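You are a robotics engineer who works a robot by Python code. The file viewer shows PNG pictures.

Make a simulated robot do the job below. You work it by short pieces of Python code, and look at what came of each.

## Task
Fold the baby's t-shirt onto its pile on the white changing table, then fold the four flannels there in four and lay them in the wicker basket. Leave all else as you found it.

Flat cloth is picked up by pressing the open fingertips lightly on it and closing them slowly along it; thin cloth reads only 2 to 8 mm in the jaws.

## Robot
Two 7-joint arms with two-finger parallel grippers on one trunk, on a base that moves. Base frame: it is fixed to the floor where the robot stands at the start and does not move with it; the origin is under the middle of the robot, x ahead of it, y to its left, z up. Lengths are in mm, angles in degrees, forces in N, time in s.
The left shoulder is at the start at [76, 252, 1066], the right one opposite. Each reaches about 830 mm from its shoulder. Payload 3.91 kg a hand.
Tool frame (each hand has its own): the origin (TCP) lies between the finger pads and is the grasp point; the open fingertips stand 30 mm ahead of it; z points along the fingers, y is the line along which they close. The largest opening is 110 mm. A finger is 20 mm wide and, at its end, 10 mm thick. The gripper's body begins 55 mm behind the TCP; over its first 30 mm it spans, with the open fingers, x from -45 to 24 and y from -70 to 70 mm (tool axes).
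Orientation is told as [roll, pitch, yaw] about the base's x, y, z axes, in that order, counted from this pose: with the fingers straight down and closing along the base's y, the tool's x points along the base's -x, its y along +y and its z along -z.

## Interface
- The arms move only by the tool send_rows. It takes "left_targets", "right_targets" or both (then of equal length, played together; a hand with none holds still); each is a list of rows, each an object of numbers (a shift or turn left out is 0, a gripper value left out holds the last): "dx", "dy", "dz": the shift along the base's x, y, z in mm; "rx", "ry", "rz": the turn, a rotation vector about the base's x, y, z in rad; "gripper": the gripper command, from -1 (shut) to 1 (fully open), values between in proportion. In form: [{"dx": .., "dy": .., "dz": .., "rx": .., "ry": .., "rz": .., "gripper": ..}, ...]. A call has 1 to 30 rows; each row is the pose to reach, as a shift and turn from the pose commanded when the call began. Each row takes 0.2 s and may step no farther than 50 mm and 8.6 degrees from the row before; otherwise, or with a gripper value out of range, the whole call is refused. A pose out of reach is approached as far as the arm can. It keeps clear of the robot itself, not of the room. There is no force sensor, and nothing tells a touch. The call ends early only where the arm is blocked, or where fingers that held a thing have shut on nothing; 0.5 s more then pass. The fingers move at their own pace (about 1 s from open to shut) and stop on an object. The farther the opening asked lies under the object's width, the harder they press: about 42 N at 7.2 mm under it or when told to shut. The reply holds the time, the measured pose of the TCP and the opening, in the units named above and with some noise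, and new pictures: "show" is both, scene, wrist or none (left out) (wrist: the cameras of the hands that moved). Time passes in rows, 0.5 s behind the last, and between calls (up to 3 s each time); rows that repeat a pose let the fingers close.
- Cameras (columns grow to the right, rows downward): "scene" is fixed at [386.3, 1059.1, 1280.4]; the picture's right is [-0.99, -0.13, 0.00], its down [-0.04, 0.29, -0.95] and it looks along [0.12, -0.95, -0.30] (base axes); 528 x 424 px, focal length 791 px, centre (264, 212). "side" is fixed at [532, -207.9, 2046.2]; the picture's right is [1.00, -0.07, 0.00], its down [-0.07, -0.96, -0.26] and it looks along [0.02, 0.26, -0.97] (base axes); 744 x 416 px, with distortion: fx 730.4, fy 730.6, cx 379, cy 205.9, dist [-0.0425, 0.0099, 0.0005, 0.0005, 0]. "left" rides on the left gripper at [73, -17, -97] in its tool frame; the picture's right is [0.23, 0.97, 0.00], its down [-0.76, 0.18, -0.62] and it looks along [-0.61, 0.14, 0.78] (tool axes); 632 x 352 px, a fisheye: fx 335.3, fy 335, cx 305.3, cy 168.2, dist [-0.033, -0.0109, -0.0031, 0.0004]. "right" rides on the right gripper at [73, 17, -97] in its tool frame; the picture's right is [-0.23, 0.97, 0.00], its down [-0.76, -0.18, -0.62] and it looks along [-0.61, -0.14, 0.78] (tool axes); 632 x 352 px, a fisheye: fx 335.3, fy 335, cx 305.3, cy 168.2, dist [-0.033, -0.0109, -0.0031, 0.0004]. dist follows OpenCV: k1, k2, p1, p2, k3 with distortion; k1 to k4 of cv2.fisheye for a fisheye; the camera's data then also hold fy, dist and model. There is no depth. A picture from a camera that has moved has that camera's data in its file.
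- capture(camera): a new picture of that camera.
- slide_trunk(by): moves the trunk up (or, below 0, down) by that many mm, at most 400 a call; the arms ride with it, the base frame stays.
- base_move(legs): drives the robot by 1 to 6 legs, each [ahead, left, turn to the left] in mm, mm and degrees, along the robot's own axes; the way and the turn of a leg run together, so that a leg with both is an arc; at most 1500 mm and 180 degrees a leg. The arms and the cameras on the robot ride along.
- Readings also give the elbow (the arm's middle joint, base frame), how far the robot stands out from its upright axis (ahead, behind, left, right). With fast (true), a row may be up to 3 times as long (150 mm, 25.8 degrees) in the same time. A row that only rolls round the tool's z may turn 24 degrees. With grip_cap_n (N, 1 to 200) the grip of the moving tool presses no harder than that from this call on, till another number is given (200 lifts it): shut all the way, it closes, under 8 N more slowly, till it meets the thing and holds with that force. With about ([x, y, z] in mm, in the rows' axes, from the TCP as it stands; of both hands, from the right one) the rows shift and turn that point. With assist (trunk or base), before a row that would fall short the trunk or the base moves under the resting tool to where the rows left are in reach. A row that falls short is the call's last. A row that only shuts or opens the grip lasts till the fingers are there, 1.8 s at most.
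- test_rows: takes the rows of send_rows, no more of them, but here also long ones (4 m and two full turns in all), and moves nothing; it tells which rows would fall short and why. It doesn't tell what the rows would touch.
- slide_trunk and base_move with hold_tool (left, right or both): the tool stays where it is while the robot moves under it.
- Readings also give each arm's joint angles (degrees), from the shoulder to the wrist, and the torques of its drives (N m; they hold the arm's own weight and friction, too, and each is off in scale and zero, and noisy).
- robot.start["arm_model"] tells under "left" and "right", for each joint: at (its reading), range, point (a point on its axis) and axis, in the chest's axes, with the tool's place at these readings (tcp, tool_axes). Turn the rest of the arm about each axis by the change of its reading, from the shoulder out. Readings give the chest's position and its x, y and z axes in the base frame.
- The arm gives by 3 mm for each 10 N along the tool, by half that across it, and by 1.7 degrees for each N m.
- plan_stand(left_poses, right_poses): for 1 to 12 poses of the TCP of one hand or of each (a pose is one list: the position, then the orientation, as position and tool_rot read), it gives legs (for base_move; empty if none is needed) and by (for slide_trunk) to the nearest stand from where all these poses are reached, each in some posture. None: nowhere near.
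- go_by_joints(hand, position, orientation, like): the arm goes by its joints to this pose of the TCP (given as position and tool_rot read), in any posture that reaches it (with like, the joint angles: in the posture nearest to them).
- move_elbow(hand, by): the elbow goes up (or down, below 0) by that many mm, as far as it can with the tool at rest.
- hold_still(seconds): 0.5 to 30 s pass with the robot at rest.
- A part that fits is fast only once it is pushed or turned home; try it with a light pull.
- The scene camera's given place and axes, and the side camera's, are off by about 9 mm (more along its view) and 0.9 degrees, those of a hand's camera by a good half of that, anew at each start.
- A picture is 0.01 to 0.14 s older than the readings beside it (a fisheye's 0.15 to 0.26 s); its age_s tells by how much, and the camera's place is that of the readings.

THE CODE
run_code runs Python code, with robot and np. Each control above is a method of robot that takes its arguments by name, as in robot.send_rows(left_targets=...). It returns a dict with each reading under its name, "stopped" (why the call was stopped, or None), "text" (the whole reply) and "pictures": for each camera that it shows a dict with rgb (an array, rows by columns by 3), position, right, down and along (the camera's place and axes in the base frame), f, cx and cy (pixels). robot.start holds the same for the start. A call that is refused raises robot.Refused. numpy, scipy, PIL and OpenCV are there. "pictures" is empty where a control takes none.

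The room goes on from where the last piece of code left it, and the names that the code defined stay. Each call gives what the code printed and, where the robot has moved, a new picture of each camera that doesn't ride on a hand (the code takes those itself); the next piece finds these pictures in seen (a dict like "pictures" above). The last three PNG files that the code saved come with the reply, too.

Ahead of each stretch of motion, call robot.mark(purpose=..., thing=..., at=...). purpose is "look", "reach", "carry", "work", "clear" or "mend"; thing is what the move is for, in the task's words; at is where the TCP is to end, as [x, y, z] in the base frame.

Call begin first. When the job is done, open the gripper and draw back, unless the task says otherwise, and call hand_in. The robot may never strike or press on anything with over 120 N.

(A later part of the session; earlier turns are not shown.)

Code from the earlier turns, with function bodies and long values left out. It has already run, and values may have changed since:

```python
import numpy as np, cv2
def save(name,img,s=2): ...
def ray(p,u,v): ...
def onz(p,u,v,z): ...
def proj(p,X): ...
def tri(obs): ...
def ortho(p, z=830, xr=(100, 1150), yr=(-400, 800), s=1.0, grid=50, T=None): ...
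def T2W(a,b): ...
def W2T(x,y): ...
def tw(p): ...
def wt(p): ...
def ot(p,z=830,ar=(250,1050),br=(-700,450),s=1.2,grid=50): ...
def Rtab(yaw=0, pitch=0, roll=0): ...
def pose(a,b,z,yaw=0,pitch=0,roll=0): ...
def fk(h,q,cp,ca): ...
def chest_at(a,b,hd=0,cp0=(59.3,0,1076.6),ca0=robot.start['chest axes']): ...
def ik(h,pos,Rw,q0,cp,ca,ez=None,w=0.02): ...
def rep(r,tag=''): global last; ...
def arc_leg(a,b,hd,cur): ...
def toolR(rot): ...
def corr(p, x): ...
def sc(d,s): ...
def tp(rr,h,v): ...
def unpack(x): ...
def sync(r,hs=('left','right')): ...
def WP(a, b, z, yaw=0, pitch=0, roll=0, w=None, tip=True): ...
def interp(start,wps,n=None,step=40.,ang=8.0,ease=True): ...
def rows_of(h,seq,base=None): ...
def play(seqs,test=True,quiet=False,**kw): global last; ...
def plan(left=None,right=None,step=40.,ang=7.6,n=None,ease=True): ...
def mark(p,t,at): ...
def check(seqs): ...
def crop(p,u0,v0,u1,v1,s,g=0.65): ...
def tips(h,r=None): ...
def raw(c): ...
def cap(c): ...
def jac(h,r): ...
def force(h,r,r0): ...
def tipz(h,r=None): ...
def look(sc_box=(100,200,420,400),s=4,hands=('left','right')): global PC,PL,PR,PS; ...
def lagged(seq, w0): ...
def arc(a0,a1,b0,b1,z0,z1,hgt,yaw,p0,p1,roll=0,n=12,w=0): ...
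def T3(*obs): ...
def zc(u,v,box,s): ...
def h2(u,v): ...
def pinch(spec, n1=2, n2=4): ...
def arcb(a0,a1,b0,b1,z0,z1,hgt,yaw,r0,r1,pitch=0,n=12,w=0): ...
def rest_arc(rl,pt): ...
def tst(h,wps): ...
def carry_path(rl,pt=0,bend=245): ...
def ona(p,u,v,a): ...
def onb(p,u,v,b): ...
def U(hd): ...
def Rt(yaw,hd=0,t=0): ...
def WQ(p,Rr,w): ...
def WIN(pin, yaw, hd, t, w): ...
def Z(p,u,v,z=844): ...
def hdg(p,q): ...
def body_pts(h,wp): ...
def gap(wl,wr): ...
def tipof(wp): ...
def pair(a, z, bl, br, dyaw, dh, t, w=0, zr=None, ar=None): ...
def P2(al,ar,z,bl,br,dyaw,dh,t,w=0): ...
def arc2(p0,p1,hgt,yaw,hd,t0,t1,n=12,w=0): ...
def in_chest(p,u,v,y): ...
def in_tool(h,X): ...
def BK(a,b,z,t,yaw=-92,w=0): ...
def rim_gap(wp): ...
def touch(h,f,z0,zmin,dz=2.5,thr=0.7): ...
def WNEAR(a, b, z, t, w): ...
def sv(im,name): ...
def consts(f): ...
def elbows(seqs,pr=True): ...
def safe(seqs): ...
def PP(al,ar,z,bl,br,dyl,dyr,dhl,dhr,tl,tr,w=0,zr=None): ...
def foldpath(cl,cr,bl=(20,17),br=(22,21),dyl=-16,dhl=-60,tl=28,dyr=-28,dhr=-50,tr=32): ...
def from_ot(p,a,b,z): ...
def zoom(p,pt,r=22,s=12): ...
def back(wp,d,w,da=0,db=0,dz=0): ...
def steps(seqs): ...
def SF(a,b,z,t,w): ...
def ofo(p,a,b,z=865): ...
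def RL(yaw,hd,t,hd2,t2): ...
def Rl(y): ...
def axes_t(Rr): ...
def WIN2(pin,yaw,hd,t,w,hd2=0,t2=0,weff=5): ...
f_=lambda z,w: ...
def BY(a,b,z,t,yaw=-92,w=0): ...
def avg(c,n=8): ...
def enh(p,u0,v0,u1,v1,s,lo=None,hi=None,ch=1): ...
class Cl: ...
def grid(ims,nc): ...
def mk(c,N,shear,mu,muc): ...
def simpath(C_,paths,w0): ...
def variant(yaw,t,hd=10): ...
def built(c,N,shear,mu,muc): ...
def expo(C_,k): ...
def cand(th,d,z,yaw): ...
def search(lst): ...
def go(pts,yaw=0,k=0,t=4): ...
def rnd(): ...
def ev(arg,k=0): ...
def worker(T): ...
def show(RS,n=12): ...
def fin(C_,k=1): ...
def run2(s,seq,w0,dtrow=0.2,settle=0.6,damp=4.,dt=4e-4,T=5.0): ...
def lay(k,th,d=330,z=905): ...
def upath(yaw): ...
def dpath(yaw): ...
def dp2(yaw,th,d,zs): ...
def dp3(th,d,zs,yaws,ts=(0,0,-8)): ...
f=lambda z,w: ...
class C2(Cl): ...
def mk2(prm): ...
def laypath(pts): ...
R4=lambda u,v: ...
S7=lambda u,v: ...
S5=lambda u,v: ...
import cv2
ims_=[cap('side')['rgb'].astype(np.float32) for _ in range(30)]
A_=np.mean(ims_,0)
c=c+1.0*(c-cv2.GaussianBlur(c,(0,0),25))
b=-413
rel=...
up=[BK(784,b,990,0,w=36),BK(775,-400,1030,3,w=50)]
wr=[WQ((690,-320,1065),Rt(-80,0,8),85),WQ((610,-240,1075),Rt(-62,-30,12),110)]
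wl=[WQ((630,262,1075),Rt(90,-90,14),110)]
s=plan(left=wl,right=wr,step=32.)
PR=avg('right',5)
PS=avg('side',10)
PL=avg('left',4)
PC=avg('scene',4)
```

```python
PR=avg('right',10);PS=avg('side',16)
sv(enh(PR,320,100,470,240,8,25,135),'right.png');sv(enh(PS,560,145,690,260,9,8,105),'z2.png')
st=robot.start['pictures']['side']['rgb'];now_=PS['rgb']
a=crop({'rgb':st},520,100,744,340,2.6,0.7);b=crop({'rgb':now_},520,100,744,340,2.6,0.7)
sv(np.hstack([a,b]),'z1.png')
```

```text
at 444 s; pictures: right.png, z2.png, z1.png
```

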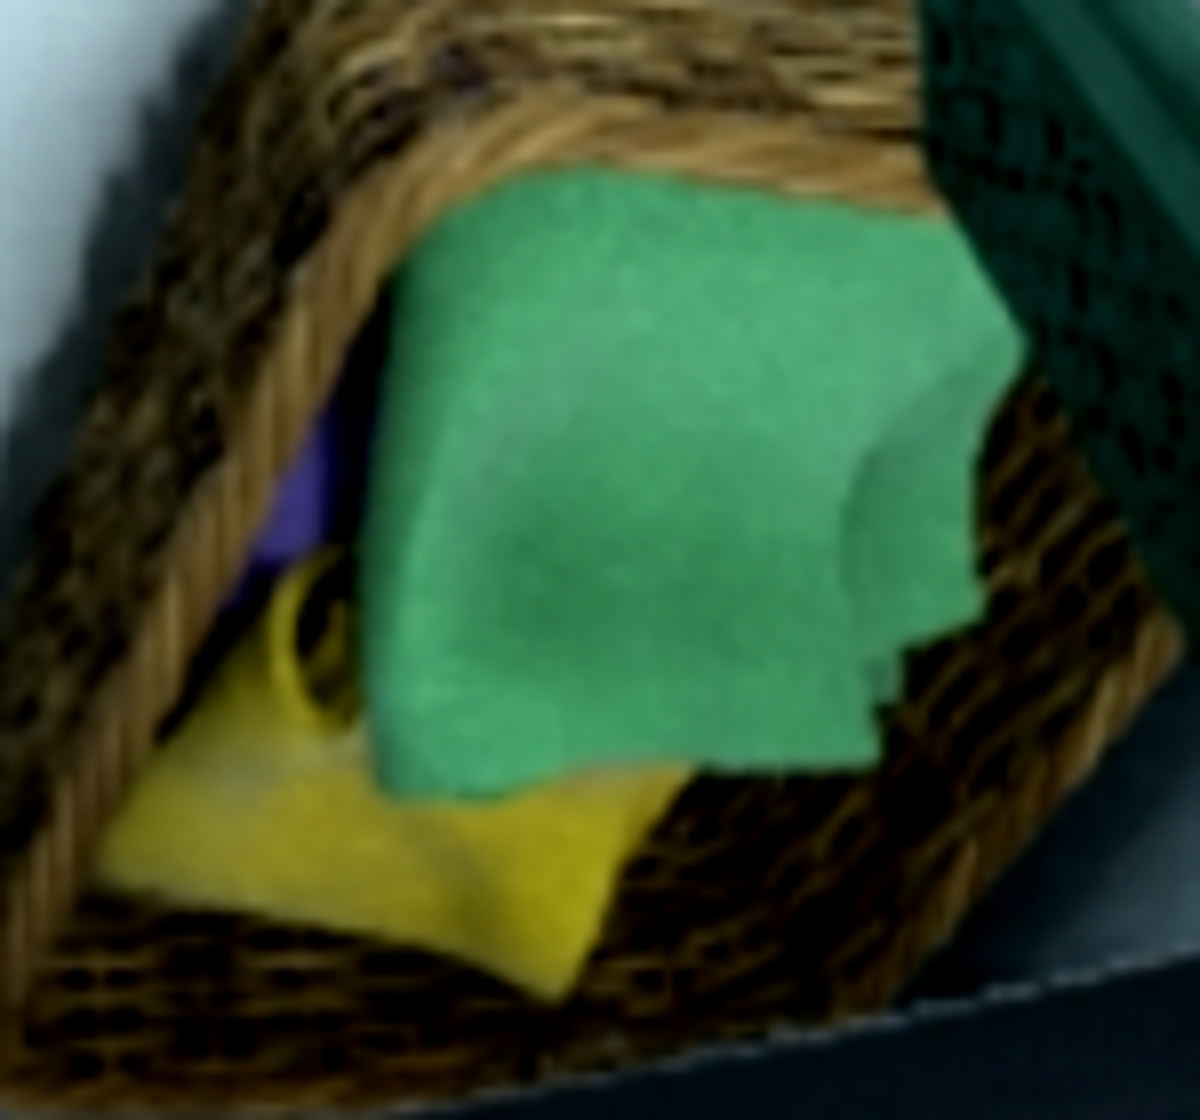

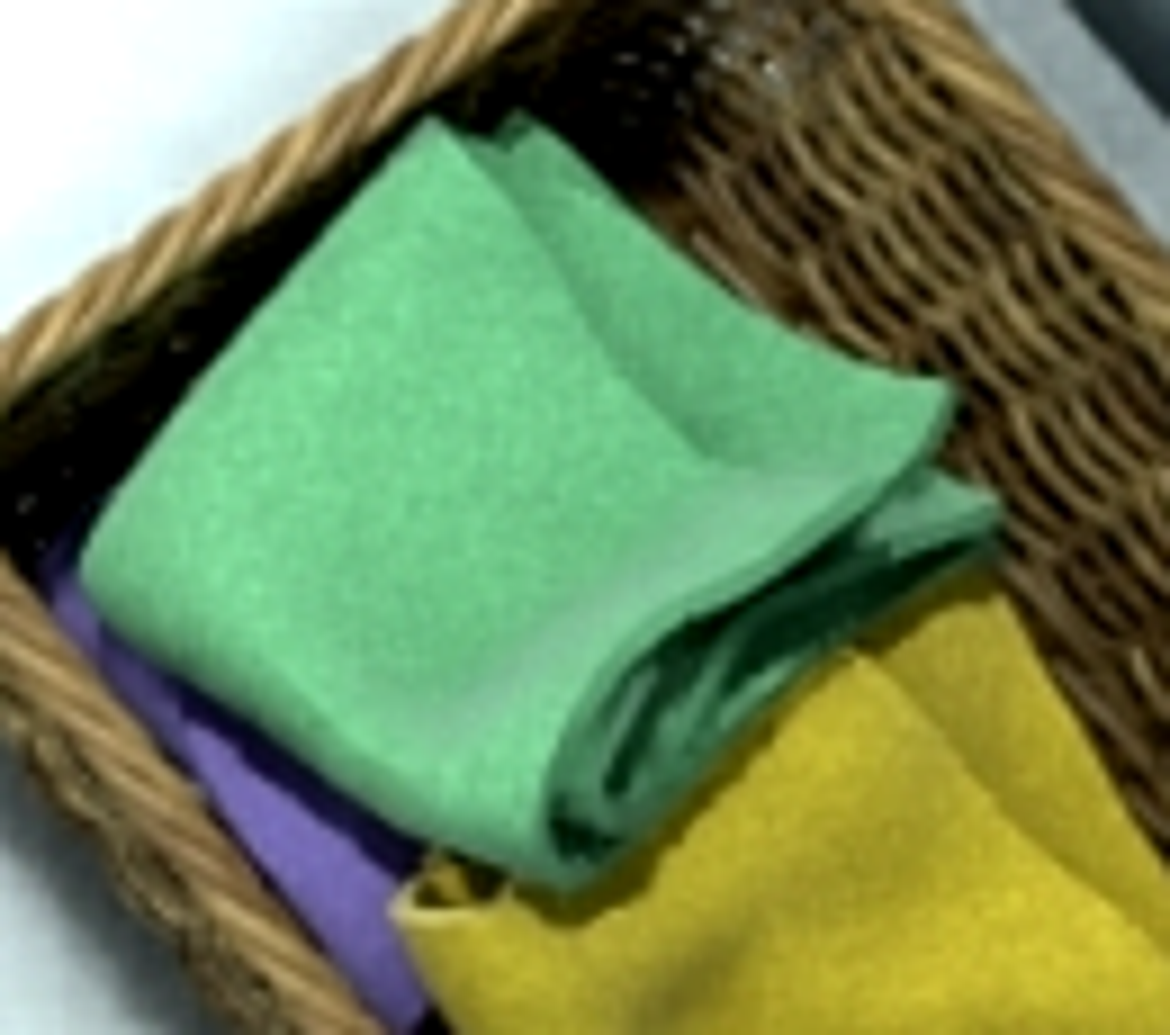

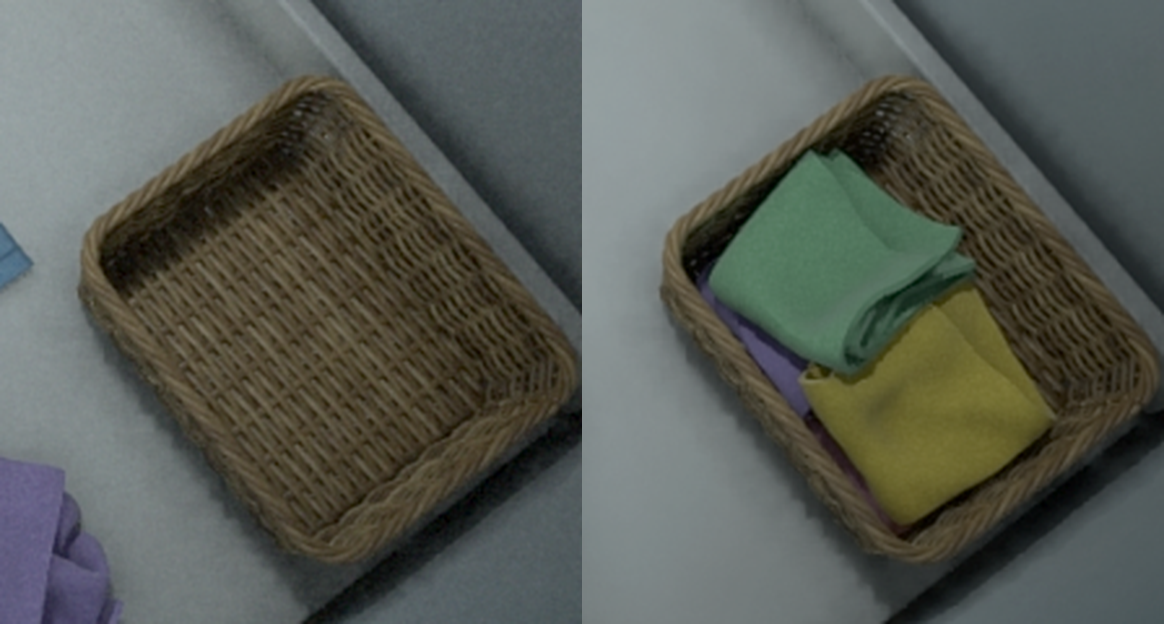

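```python
R8=lambda u,v:(PR,*zc(u,v,(320,100),8));S9=lambda u,v:(PS,*zc(u,v,(560,145),9))
print('layer3');T3(R8(985,612),S9(955,385))
print('top corner');T3(R8(880,765),S9(885,490))
print('layer2');T3(R8(900,700),S9(1000,500))
print('nose right');T3(R8(450,800),S9(548,820))
s0=robot.start['pictures']['scene']['rgb']
sv(np.hstack([crop({'rgb':s0},0,0,528,424,1.3,0.75),crop(PC,0,0,528,424,1.3,0.75)]),'z1.png')
sv(np.vstack([crop({'rgb':st},0,0,744,416,1.4,0.75),crop(PS,0,0,744,416,1.4,0.75)]),'z2.png')
```

```text
layer3
[ 906.3 -438.4  905.1] [0.0, 0.0]
top corner
[ 868. -446.  938.] [0.6, 0.6]
layer2
[ 896.2 -459.6  909.8] [0.3, 0.3]
nose right
[ 781.5 -457.2  939.7] [1.4, 1.4]
at 444 s; pictures: z1.png, z2.png
```

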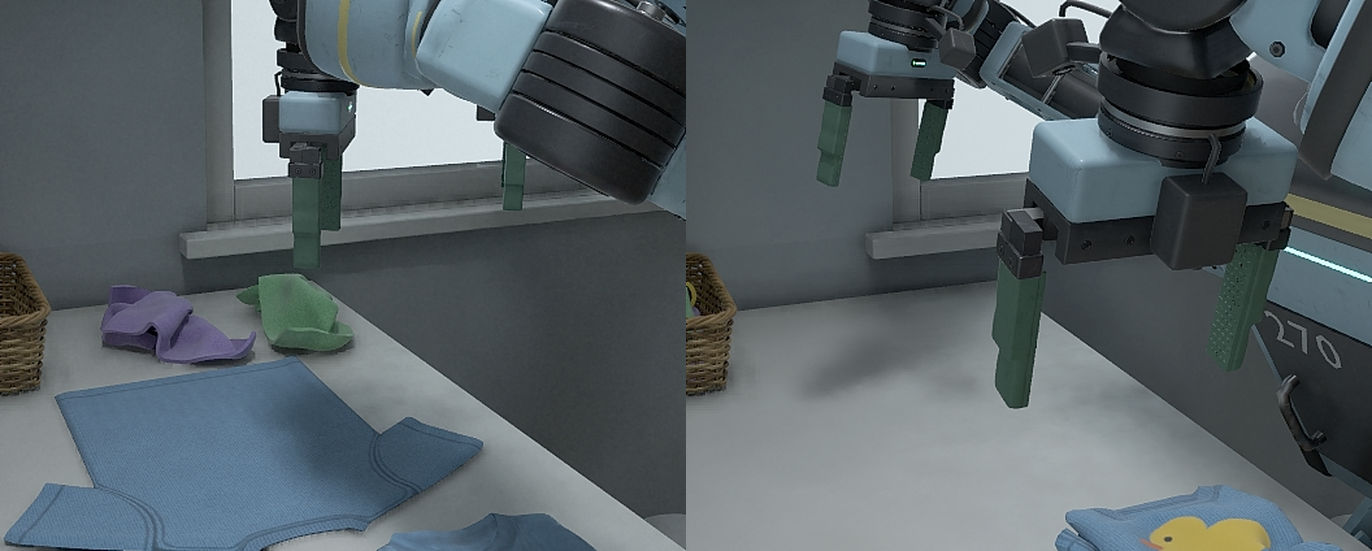

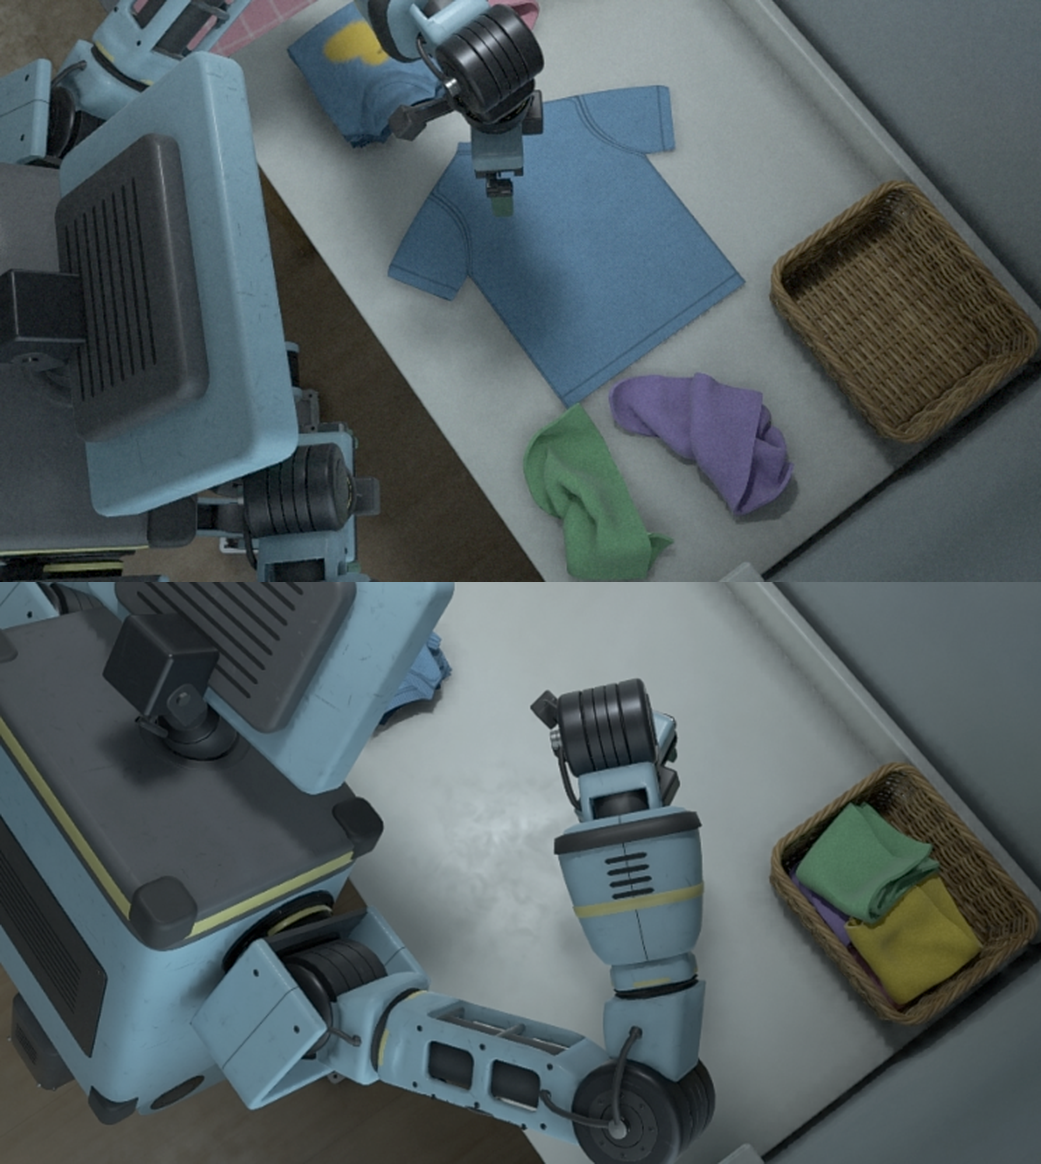

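```python
wa=[WQ((720,-360,1040),Rt(-82,-10,4),40),BK(792,-424,975,-6,w=14),BK(806,-430,930,-10,w=14)]
stroke=[BK(811,-431,913,-10,w=14),BK(818,-432,907,-10,w=14),BK(828,-433,906,-10,w=14),BK(838,-434,906,-10,w=14),BK(843,-434,909,-9,w=14),BK(844,-434,928,-6,w=14),BK(840,-430,960,-2,w=14)]
s1=plan(right=wa,step=36.);s={'right':s1['right']+stroke};steps(s);safe(s);check(s);print([rim_gap(w) for w in s['right']])
```

```text
right 17 max step 39.5 ang 4.8
right 17 err 19.3 q [135, 27, -116, 11, -69, 100, -102] elbow b -484.0 -327.0 z 1095.0 end [ 561. -328. 1125.]
right hand would fall short: row 13, 14, 15, 16 (row 13: the arm is stretched; short by 12.0 mm and 0.0 degrees; another posture of the arm reaches the last pose; with assist the robot looks for a place from which the rows are in reach)
[165, 162, 139, 124, 111, 95, 76, 62, 52, 48, 52, 56, 50, 47, 51, 63, 74]
at 444 s; pictures: scene, side
```

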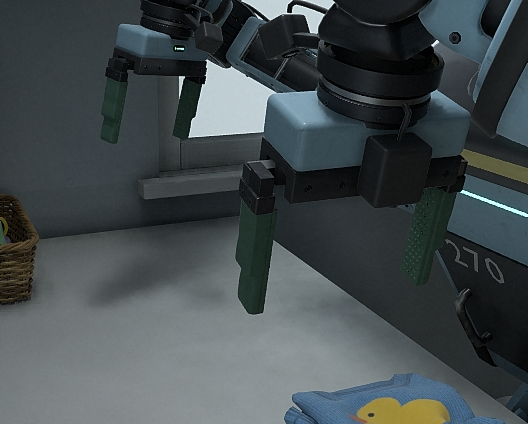

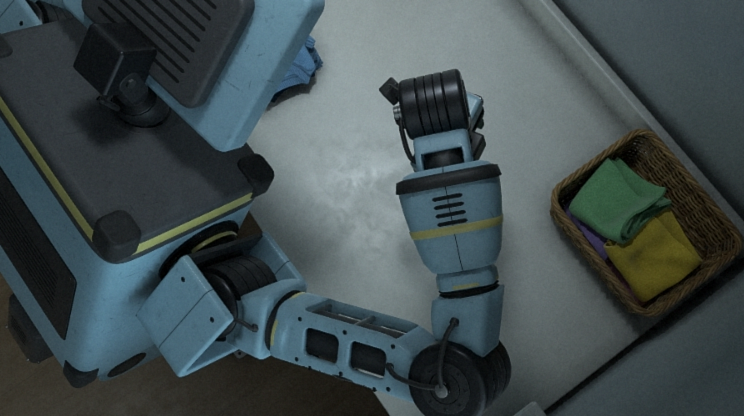

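```python
wa=[WQ((720,-360,1040),Rt(-82,-10,6),30),BK(792,-424,975,4,w=0),BK(808,-430,932,3,w=0)]
stroke=[BK(812,-431,914,3),BK(818,-432,908,3),BK(828,-433,906,3),BK(838,-434,906,3),BK(844,-434,908,3),BK(845,-434,926,4),BK(842,-430,958,6)]
out=[WQ((790,-385,1030),Rt(-86,-5,8),50),WQ((690,-305,1068),Rt(-74,-15,10),90),WQ((610,-240,1075),Rt(-62,-30,12),110)]
s1=plan(right=wa,step=36.)['right']+stroke;s2=interp(stroke[-1],out,10)
s={'right':s1+s2};steps(s);safe(s);check(s);print(min(rim_gap(w) for w in s['right']))
mark('work','green flannel',stroke[4]);play({'right':s1})
PR=avg('right',4);sv(crop(PR,0,0,632,352,2,0.65),'right.png')
```

```text
right 27 max step 39.1 ang 4.6
right 27 err 0.0 q [160, 57, -93, 116, -71, 107, -56] elbow b -485.0 -404.0 z 1108.0 end [ 428. -472. 1191.]
every row is in reach
56
 t=448.0 stop=None
  left: T[629.6, 269.8, 1104.7] w=109.8 q=[145, 48, -82, 98, -61, 101, -35] el=[437, 522, 1165] tq=[20.91, -1.57, 8.84, -1.95, 0.14, -0.12]
  right: T[839.0, -429.9, 988.1] w=0.0 q=[137, 44, -100, 44, -83, 92, -86] el=[515, -413, 1129] tq=[18.19, -3.33, 4.67, -1.04, 0.04, -0.15]
at 448 s; pictures: scene, side, right.png
```

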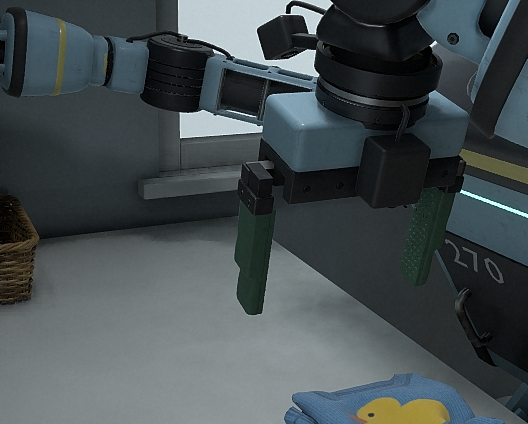

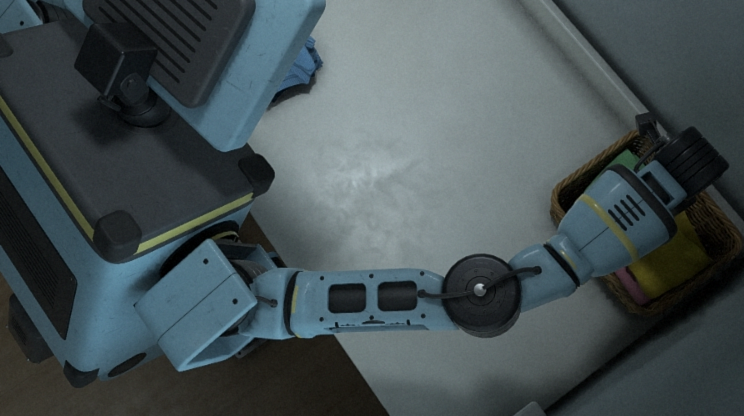

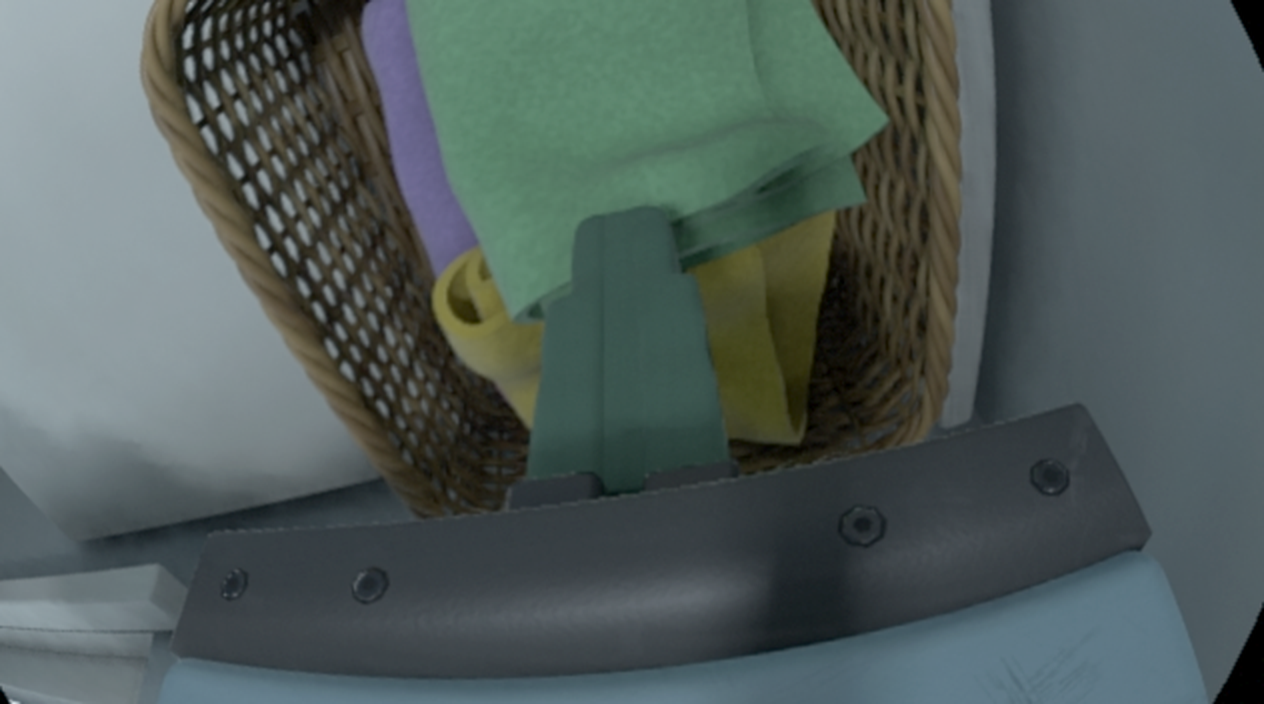

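```python
PRa=PR
mark('clear','green flannel',out[-1]);play({'right':s2})
PR=avg('right',10);PS=avg('side',16)
sv(enh(PR,320,100,470,240,8,25,135),'right.png');sv(enh(PS,560,135,720,310,6.5,8,105),'z2.png');sv(enh(PRa,300,10,460,130,8,40,150),'z1.png')
```

```text
t=450.6 stop=None
  left: T[629.4, 269.7, 1104.6] w=109.8 q=[145, 48, -82, 98, -61, 101, -35] el=[438, 523, 1164] tq=[20.4, -1.67, 8.59, -1.9, 0.1, -0.16]
  right: T[604.3, -236.5, 1103.9] w=109.8 q=[160, 57, -93, 116, -71, 107, -56] el=[428, -472, 1191] tq=[11.12, -5.09, 5.46, -3.13, -0.14, -0.11]
at 451 s; pictures: scene, side, right.png, z2.png, z1.png
```

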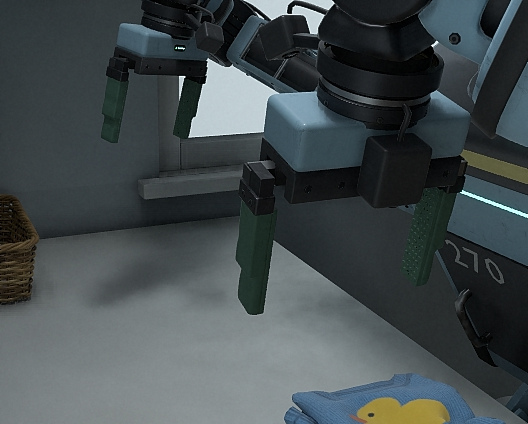

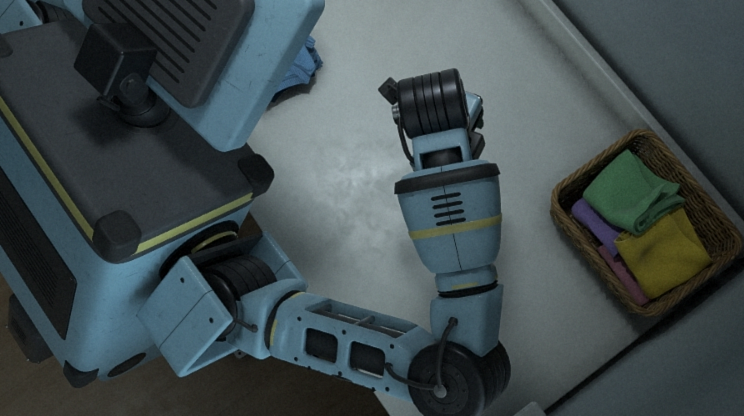

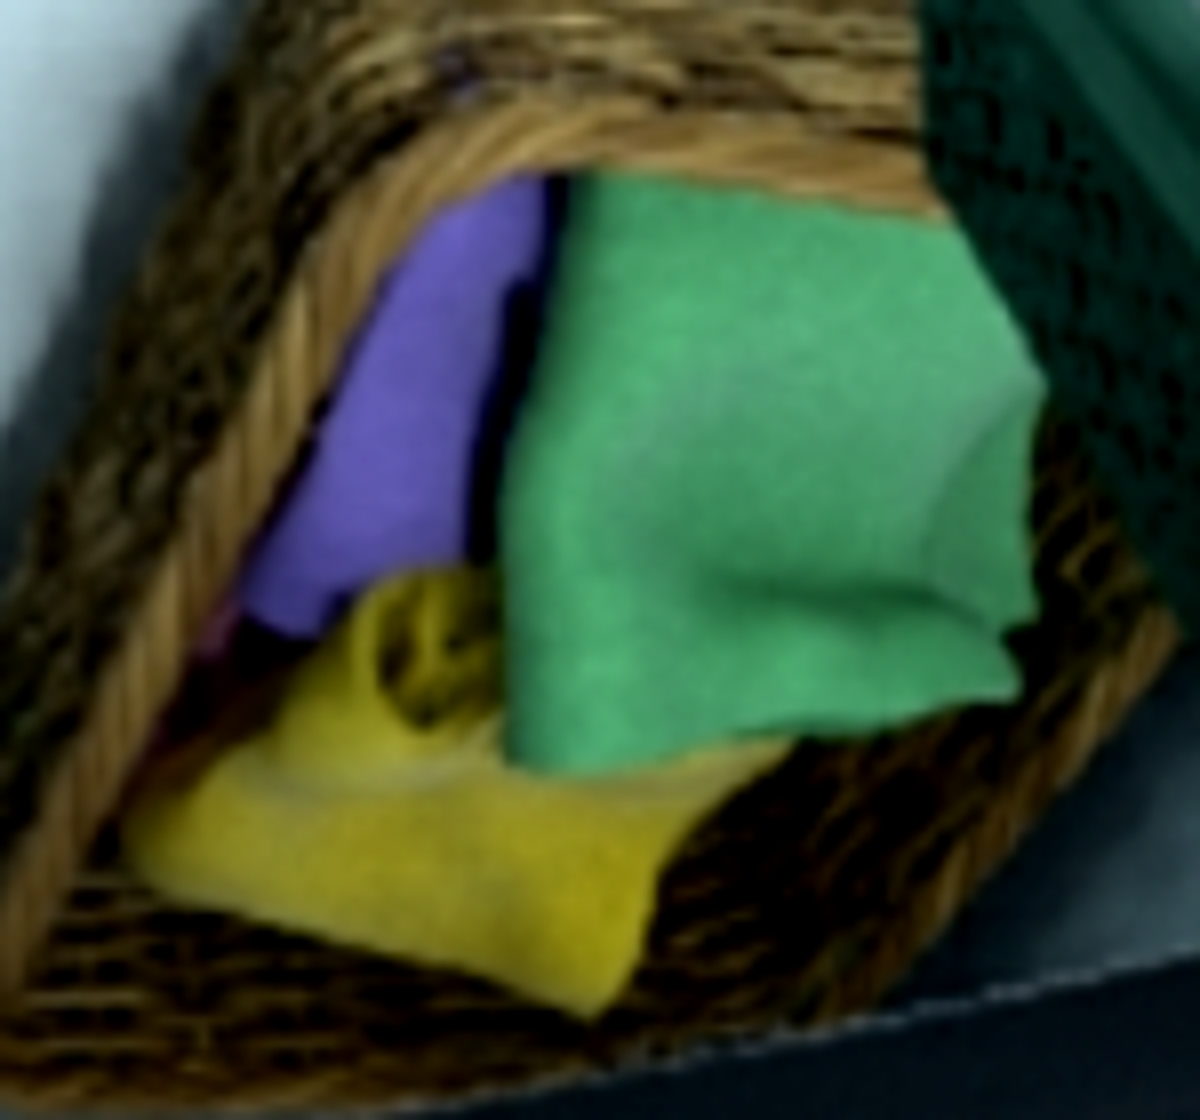

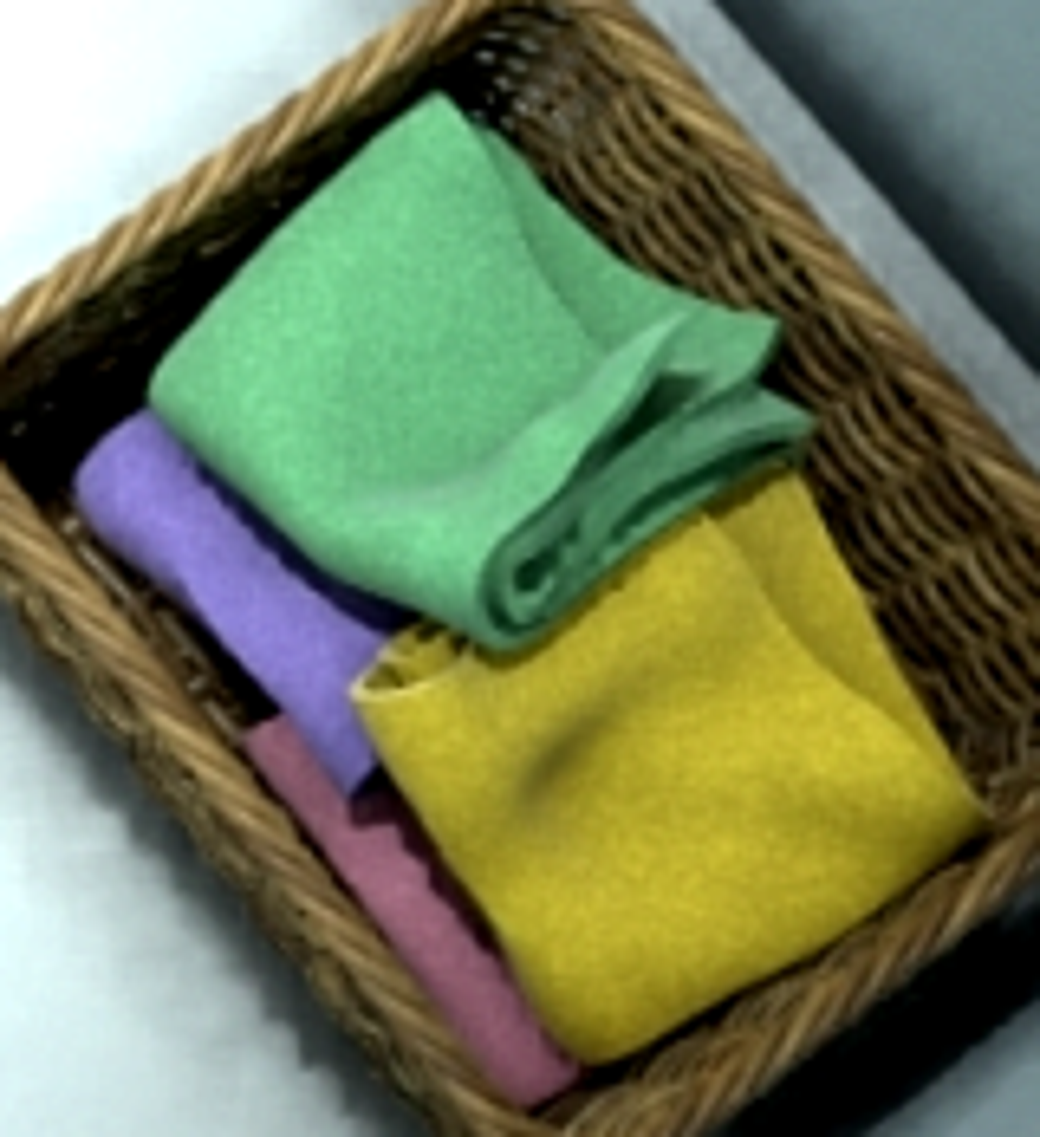

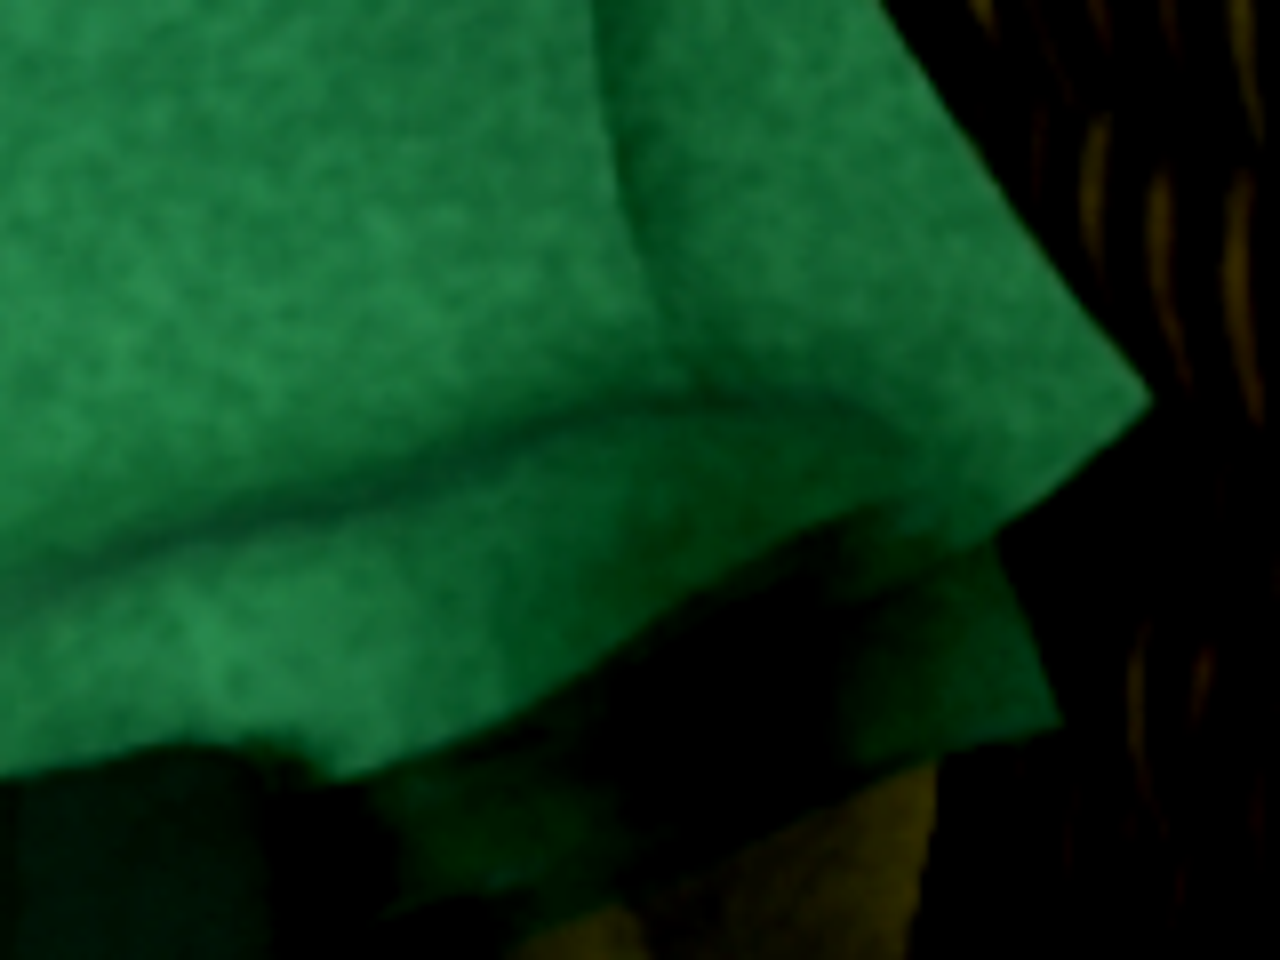

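```python
S6=lambda u,v:(PS,*zc(u,v,(560,135),6.5));A8=lambda u,v:(PRa,*zc(u,v,(300,10),8))
print('top');g4=T3(R8(1018,692),S6(682,315))
print('layer3');g3=T3(R8(1038,615),S6(780,320),A8(1155,400))
print('layer2');g2=T3(S6(815,420),A8(1062,722))
print('nose right');T3(R8(560,772),S6(485,580))
print([round(np.linalg.norm(a-b)) for a,b in((g4,g3),(g4,g2),(g3,g2))],[round(np.linalg.norm((a-b)[:2])) for a,b in((g4,g3),(g4,g2),(g3,g2))])
sv(ot(PS,910,(700,970),(-610,-310),3.4),'z2.png')
```

```text
top
[ 896.1 -431.9  933.4] [0.5, 0.5]
layer3
[ 933.3 -446.6  897.3] [1.5, 0.5, 1.9]
layer2
[ 922.3 -472.   898.4] [0.0, 0.0]
nose right
[ 809.4 -456.4  935.5] [2.2, 2.2]
[54, 59, 28] [40, 48, 28]
at 451 s; pictures: z2.png
```

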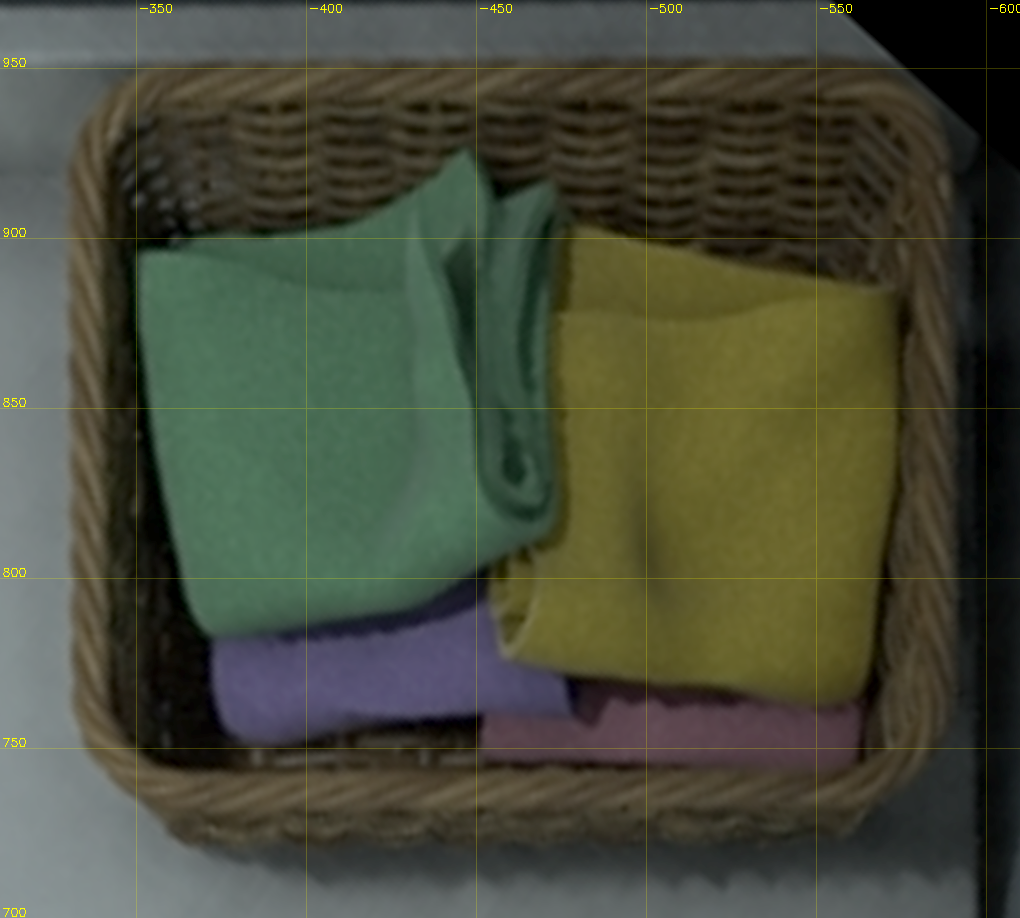

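```python
sv(enh(PR,345,110,415,195,12,15,130),'right.png');sv(enh(PS,565,180,645,260,12,5,105),'z2.png')
def curve_hit(obs,cam,pts):
    # the height at which a wrist ray meets a curve seen by another camera
    best=None
    for z in np.arange(860,950,0.5):
        X=wt(onz(*obs,z));Cv=np.array([wt(onz(cam,u,v,z)) for u,v in pts])
        d=min(np.linalg.norm(Cv[i]+np.clip((X-Cv[i])@(Cv[i+1]-Cv[i])/np.sum((Cv[i+1]-Cv[i])**2),0,1)*(Cv[i+1]-Cv[i])-X) for i in range(len(Cv)-1))
        if best is None or d<best[0]:best=(d,X)
    return best[1].round(1),round(best[0],1)
for (u,v) in [(545,190),(505,300),(475,430),(465,545),(575,190),(540,350),(503,500),(505,650)]:
    print((u,v),[wt(onz(*R8(u,v),z)).round().tolist() for z in (880,890,900,910)])
for (u,v) in [(150,405),(195,455),(270,545),(330,610),(390,640),(240,485),(330,570),(420,612)]:
    print((u,v),[wt(onz(*S6(u,v),z)).round().tolist() for z in (880,890,900,910)])
```

```text
(545, 190) [[785.0, -376.0, 880.0], [778.0, -369.0, 890.0], [771.0, -362.0, 900.0], [763.0, -354.0, 910.0]]
(505, 300) [[788.0, -400.0, 880.0], [781.0, -392.0, 890.0], [774.0, -384.0, 900.0], [766.0, -376.0, 910.0]]
(475, 430) [[796.0, -430.0, 880.0], [789.0, -421.0, 890.0], [781.0, -412.0, 900.0], [773.0, -403.0, 910.0]]
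(465, 545) [[807.0, -459.0, 880.0], [799.0, -449.0, 890.0], [791.0, -439.0, 900.0], [784.0, -429.0, 910.0]]
(575, 190) [[790.0, -376.0, 880.0], [783.0, -368.0, 890.0], [776.0, -361.0, 900.0], [768.0, -354.0, 910.0]]
(540, 350) [[800.0, -410.0, 880.0], [792.0, -402.0, 890.0], [785.0, -394.0, 900.0], [777.0, -385.0, 910.0]]
(503, 500) [[810.0, -447.0, 880.0], [802.0, -437.0, 890.0], [794.0, -428.0, 900.0], [786.0, -418.0, 910.0]]
(505, 650) [[829.0, -487.0, 880.0], [821.0, -476.0, 890.0], [812.0, -465.0, 900.0], [803.0, -454.0, 910.0]]
(150, 405) [[795.0, -371.0, 880.0], [791.0, -372.0, 890.0], [787.0, -372.0, 900.0], [783.0, -373.0, 910.0]]
(195, 455) [[796.0, -388.0, 880.0], [792.0, -388.0, 890.0], [788.0, -389.0, 900.0], [784.0, -389.0, 910.0]]
(270, 545) [[796.0, -417.0, 880.0], [792.0, -417.0, 890.0], [788.0, -418.0, 900.0], [785.0, -418.0, 910.0]]
(330, 610) [[798.0, -439.0, 880.0], [794.0, -439.0, 890.0], [790.0, -439.0, 900.0], [786.0, -439.0, 910.0]]
(390, 640) [[805.0, -454.0, 880.0], [801.0, -454.0, 890.0], [797.0, -454.0, 900.0], [793.0, -454.0, 910.0]]
(240, 485) [[800.0, -400.0, 880.0], [796.0, -401.0, 890.0], [792.0, -401.0, 900.0], [788.0, -402.0, 910.0]]
(330, 570) [[804.0, -431.0, 880.0], [801.0, -431.0, 890.0], [797.0, -431.0, 900.0], [793.0, -431.0, 910.0]]
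(420, 612) [[816.0, -452.0, 880.0], [812.0, -452.0, 890.0], [808.0, -452.0, 900.0], [804.0, -452.0, 910.0]]
at 451 s; pictures: right.png, z2.png
```

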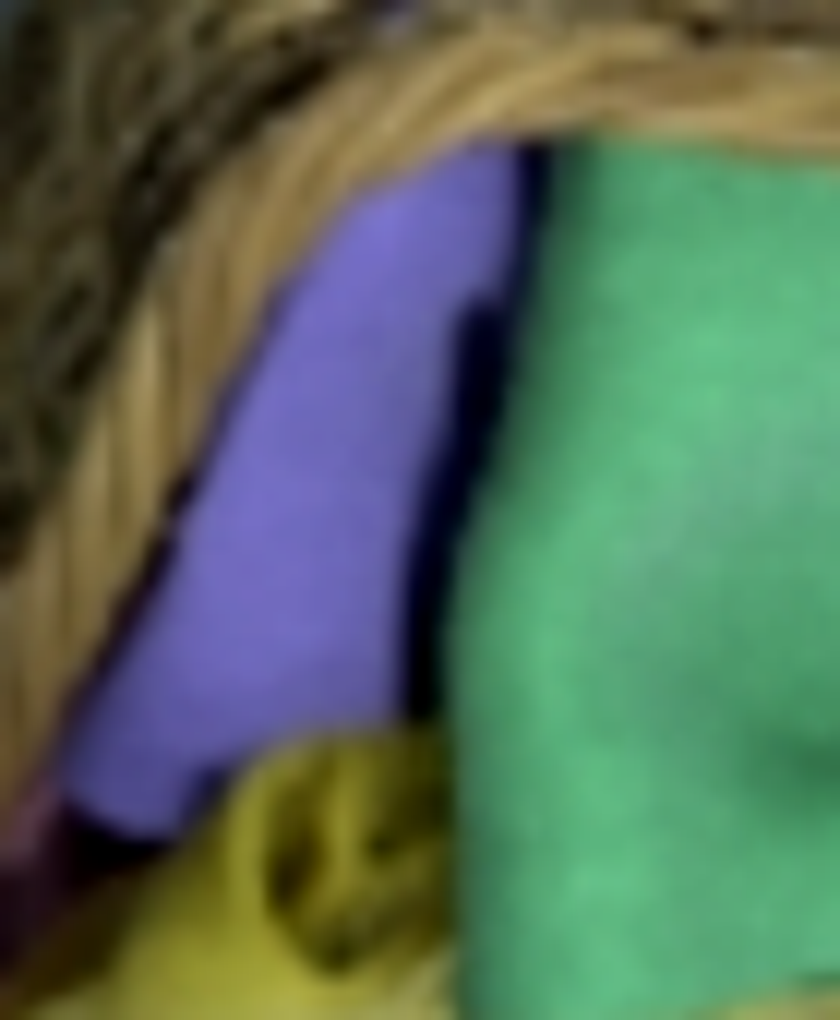

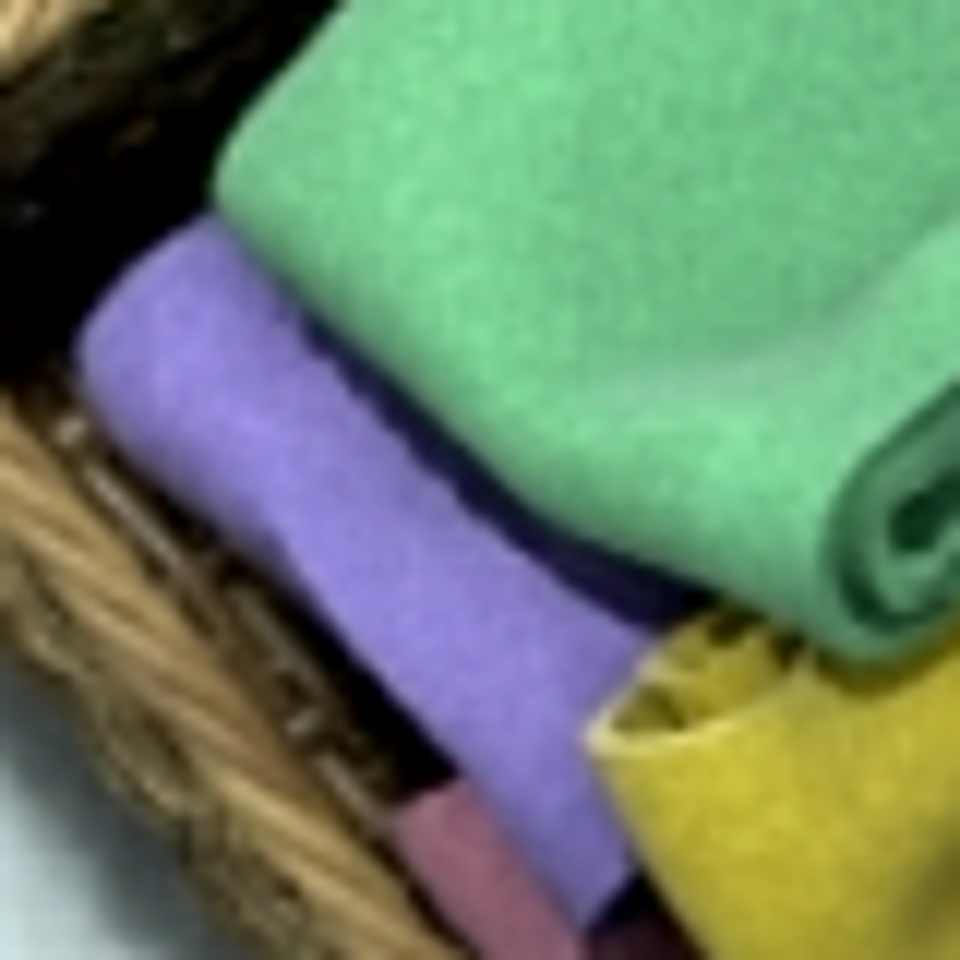

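```python
Y=-84;HD=6;pin=[841,-403,886]
pre=WIN((pin[0]-6,pin[1],945),Y,HD,8,60);w_=WIN(pin,Y,HD,8,60)
scoop=[WIN(pin,Y,HD,t,w) for w,t in [(56,8.4),(50,9.4),(43,11),(36,13.3),(29,16.6),(22,21.5),(16,27)]];e=WIN(pin,Y,HD,30,12);e[2]=0;scoop+=[e,list(e)]
lift=[BY(852,-408,945,32,-86),BY(852,-435,1022,38,-108),BY(838,-495,1035,45,-150),BY(833,-530,1010,50,-180)]
layw=[BY(833,b,z,t,-180) for b,z,t in [(-531,989,50),(-505,980,48),(-475,964,44),(-448,941,37),(-425,915,27),(-404,893,18)]]
sA=plan(right=[WQ((740,-350,1040),Rt(-76,0,9),80),pre],step=36.)['right']
sB=interp(pre,[w_],4)+lagged(scoop,60)
sC=interp(e,lift,int(np.ceil(interp(e,lift,None,26,7))),26,7)
sD=interp(lift[-1],layw,int(np.ceil(interp(lift[-1],layw,None,16,4.5))),16,4.5)
full={'right':sA+sB+sC+sD};steps(full);elbows(full);safe(full);check(full);print([rim_gap(w) for w in full['right']])
```

```text
right 52 max step 36.4 ang 7.4
right (426,-476,1182) (427,-479,1175) (430,-480,1169) (434,-479,1163) (441,-476,1158) (449,-472,1153) (457,-468,1144) (465,-465,1133) (472,-461,1123) (473,-461,1118) (474,-462,1112) (475,-462,1106) (476,-461,1101) (477,-461,1100) (476,-462,1100) (474,-464,1099) (470,-468,1098) (462,-474,1096) (450,-484,1092) (436,-494,1088) (429,-499,1086) (429,-499,1086) (429,-499,1086) (433,-496,1092) (437,-493,1098) (437,-492,1104) (436,-491,1113) (436,-490,1122) (436,-488,1129) (439,-485,1132) (443,-482,1135) (448,-477,1137) (454,-472,1140) (461,-465,1142) (470,-457,1144) (480,-447,1145) (491,-436,1144) (503,-423,1141) (514,-410,1137) (526,-394,1131) (526,-397,1125) (526,-398,1121) (528,-396,1121) (530,-393,1120) (531,-391,1118) (532,-390,1115) (533,-390,1110) (533,-391,1106) (533,-393,1101) (532,-395,1097) (531,-397,1092) (531,-398,1088)
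right 52 err 0.0 q [127, 41, -94, 55, -104, 97, 16] elbow b -500.0 -391.0 z 1086.0 end [ 531. -399. 1089.]
every row is in reach
[164, 160, 147, 131, 109, 87, 59, 34, 25, 24, 23, 23, 22, 24, 22, 20, 17, 12, 4, -6, -7, -7, -7, 10, 31, 52, 69, 92, 111, 116, 117, 118, 118, 118, 118, 117, 114, 105, 96, 88, 76, 72, 80, 67, 55, 45, 37, 33, 31, 31, 30, 28]
at 451 s; pictures: scene, side
```

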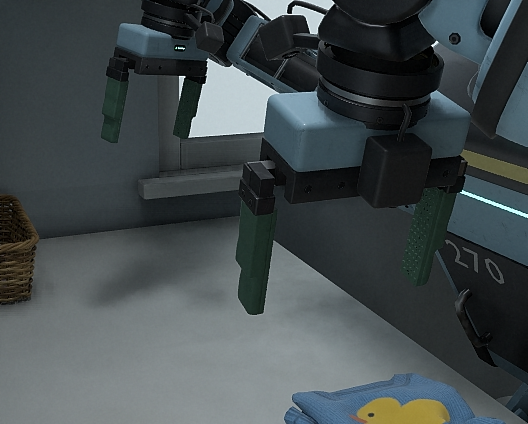

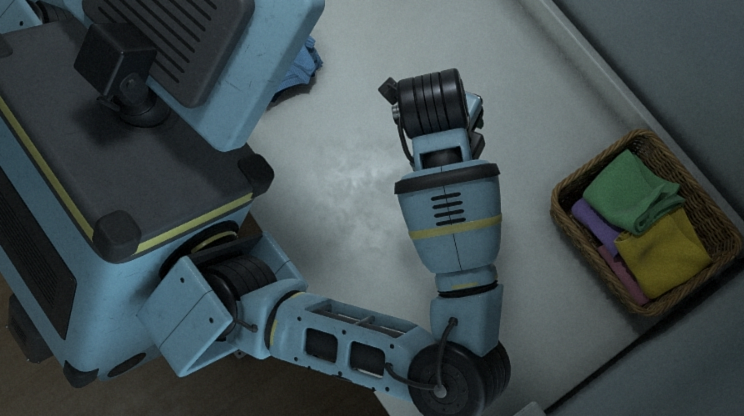

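```python
def mkscoop(pin):
    sc=[WIN(np.array(pin)+[0,0,dz],Y,HD,t,w) for w,t,dz in [(56,8.4,0),(50,9.4,0),(43,11,0),(36,13,0),(29,15,0),(22,17,1),(16,18.5,2)]]
    e=WIN(np.array(pin)+[0,0,3],Y,HD,19,12);e[2]=0;return sc+[e,list(e)]
scoop=mkscoop(pin);print([rim_gap(w) for w in scoop])
s={'right':sA};steps(s)
mark('mend','green flannel',w_);play(s)
PRb=avg('right',6);sv(crop(PRb,0,0,632,352,2,0.65),'right.png');sv(enh(PRb,200,0,440,200,5,15,150),'z1.png')
```

```text
[24, 22, 20, 17, 15, 13, 13, 14, 14]
right 9 max step 36.4 ang 3.4
 t=452.8 stop=None
  left: T[629.6, 269.8, 1104.1] w=109.8 q=[145, 48, -82, 99, -61, 100, -35] el=[438, 523, 1165] tq=[20.96, -2.66, 9.07, -2.1, 0.26, -0.06]
  right: T[801.3, -405.7, 970.2] w=60.0 q=[140, 55, -103, 68, -83, 88, -81] el=[473, -461, 1125] tq=[16.77, -2.86, 6.24, -0.79, -0.14, -0.13]
at 453 s; pictures: scene, side, right.png, z1.png
```

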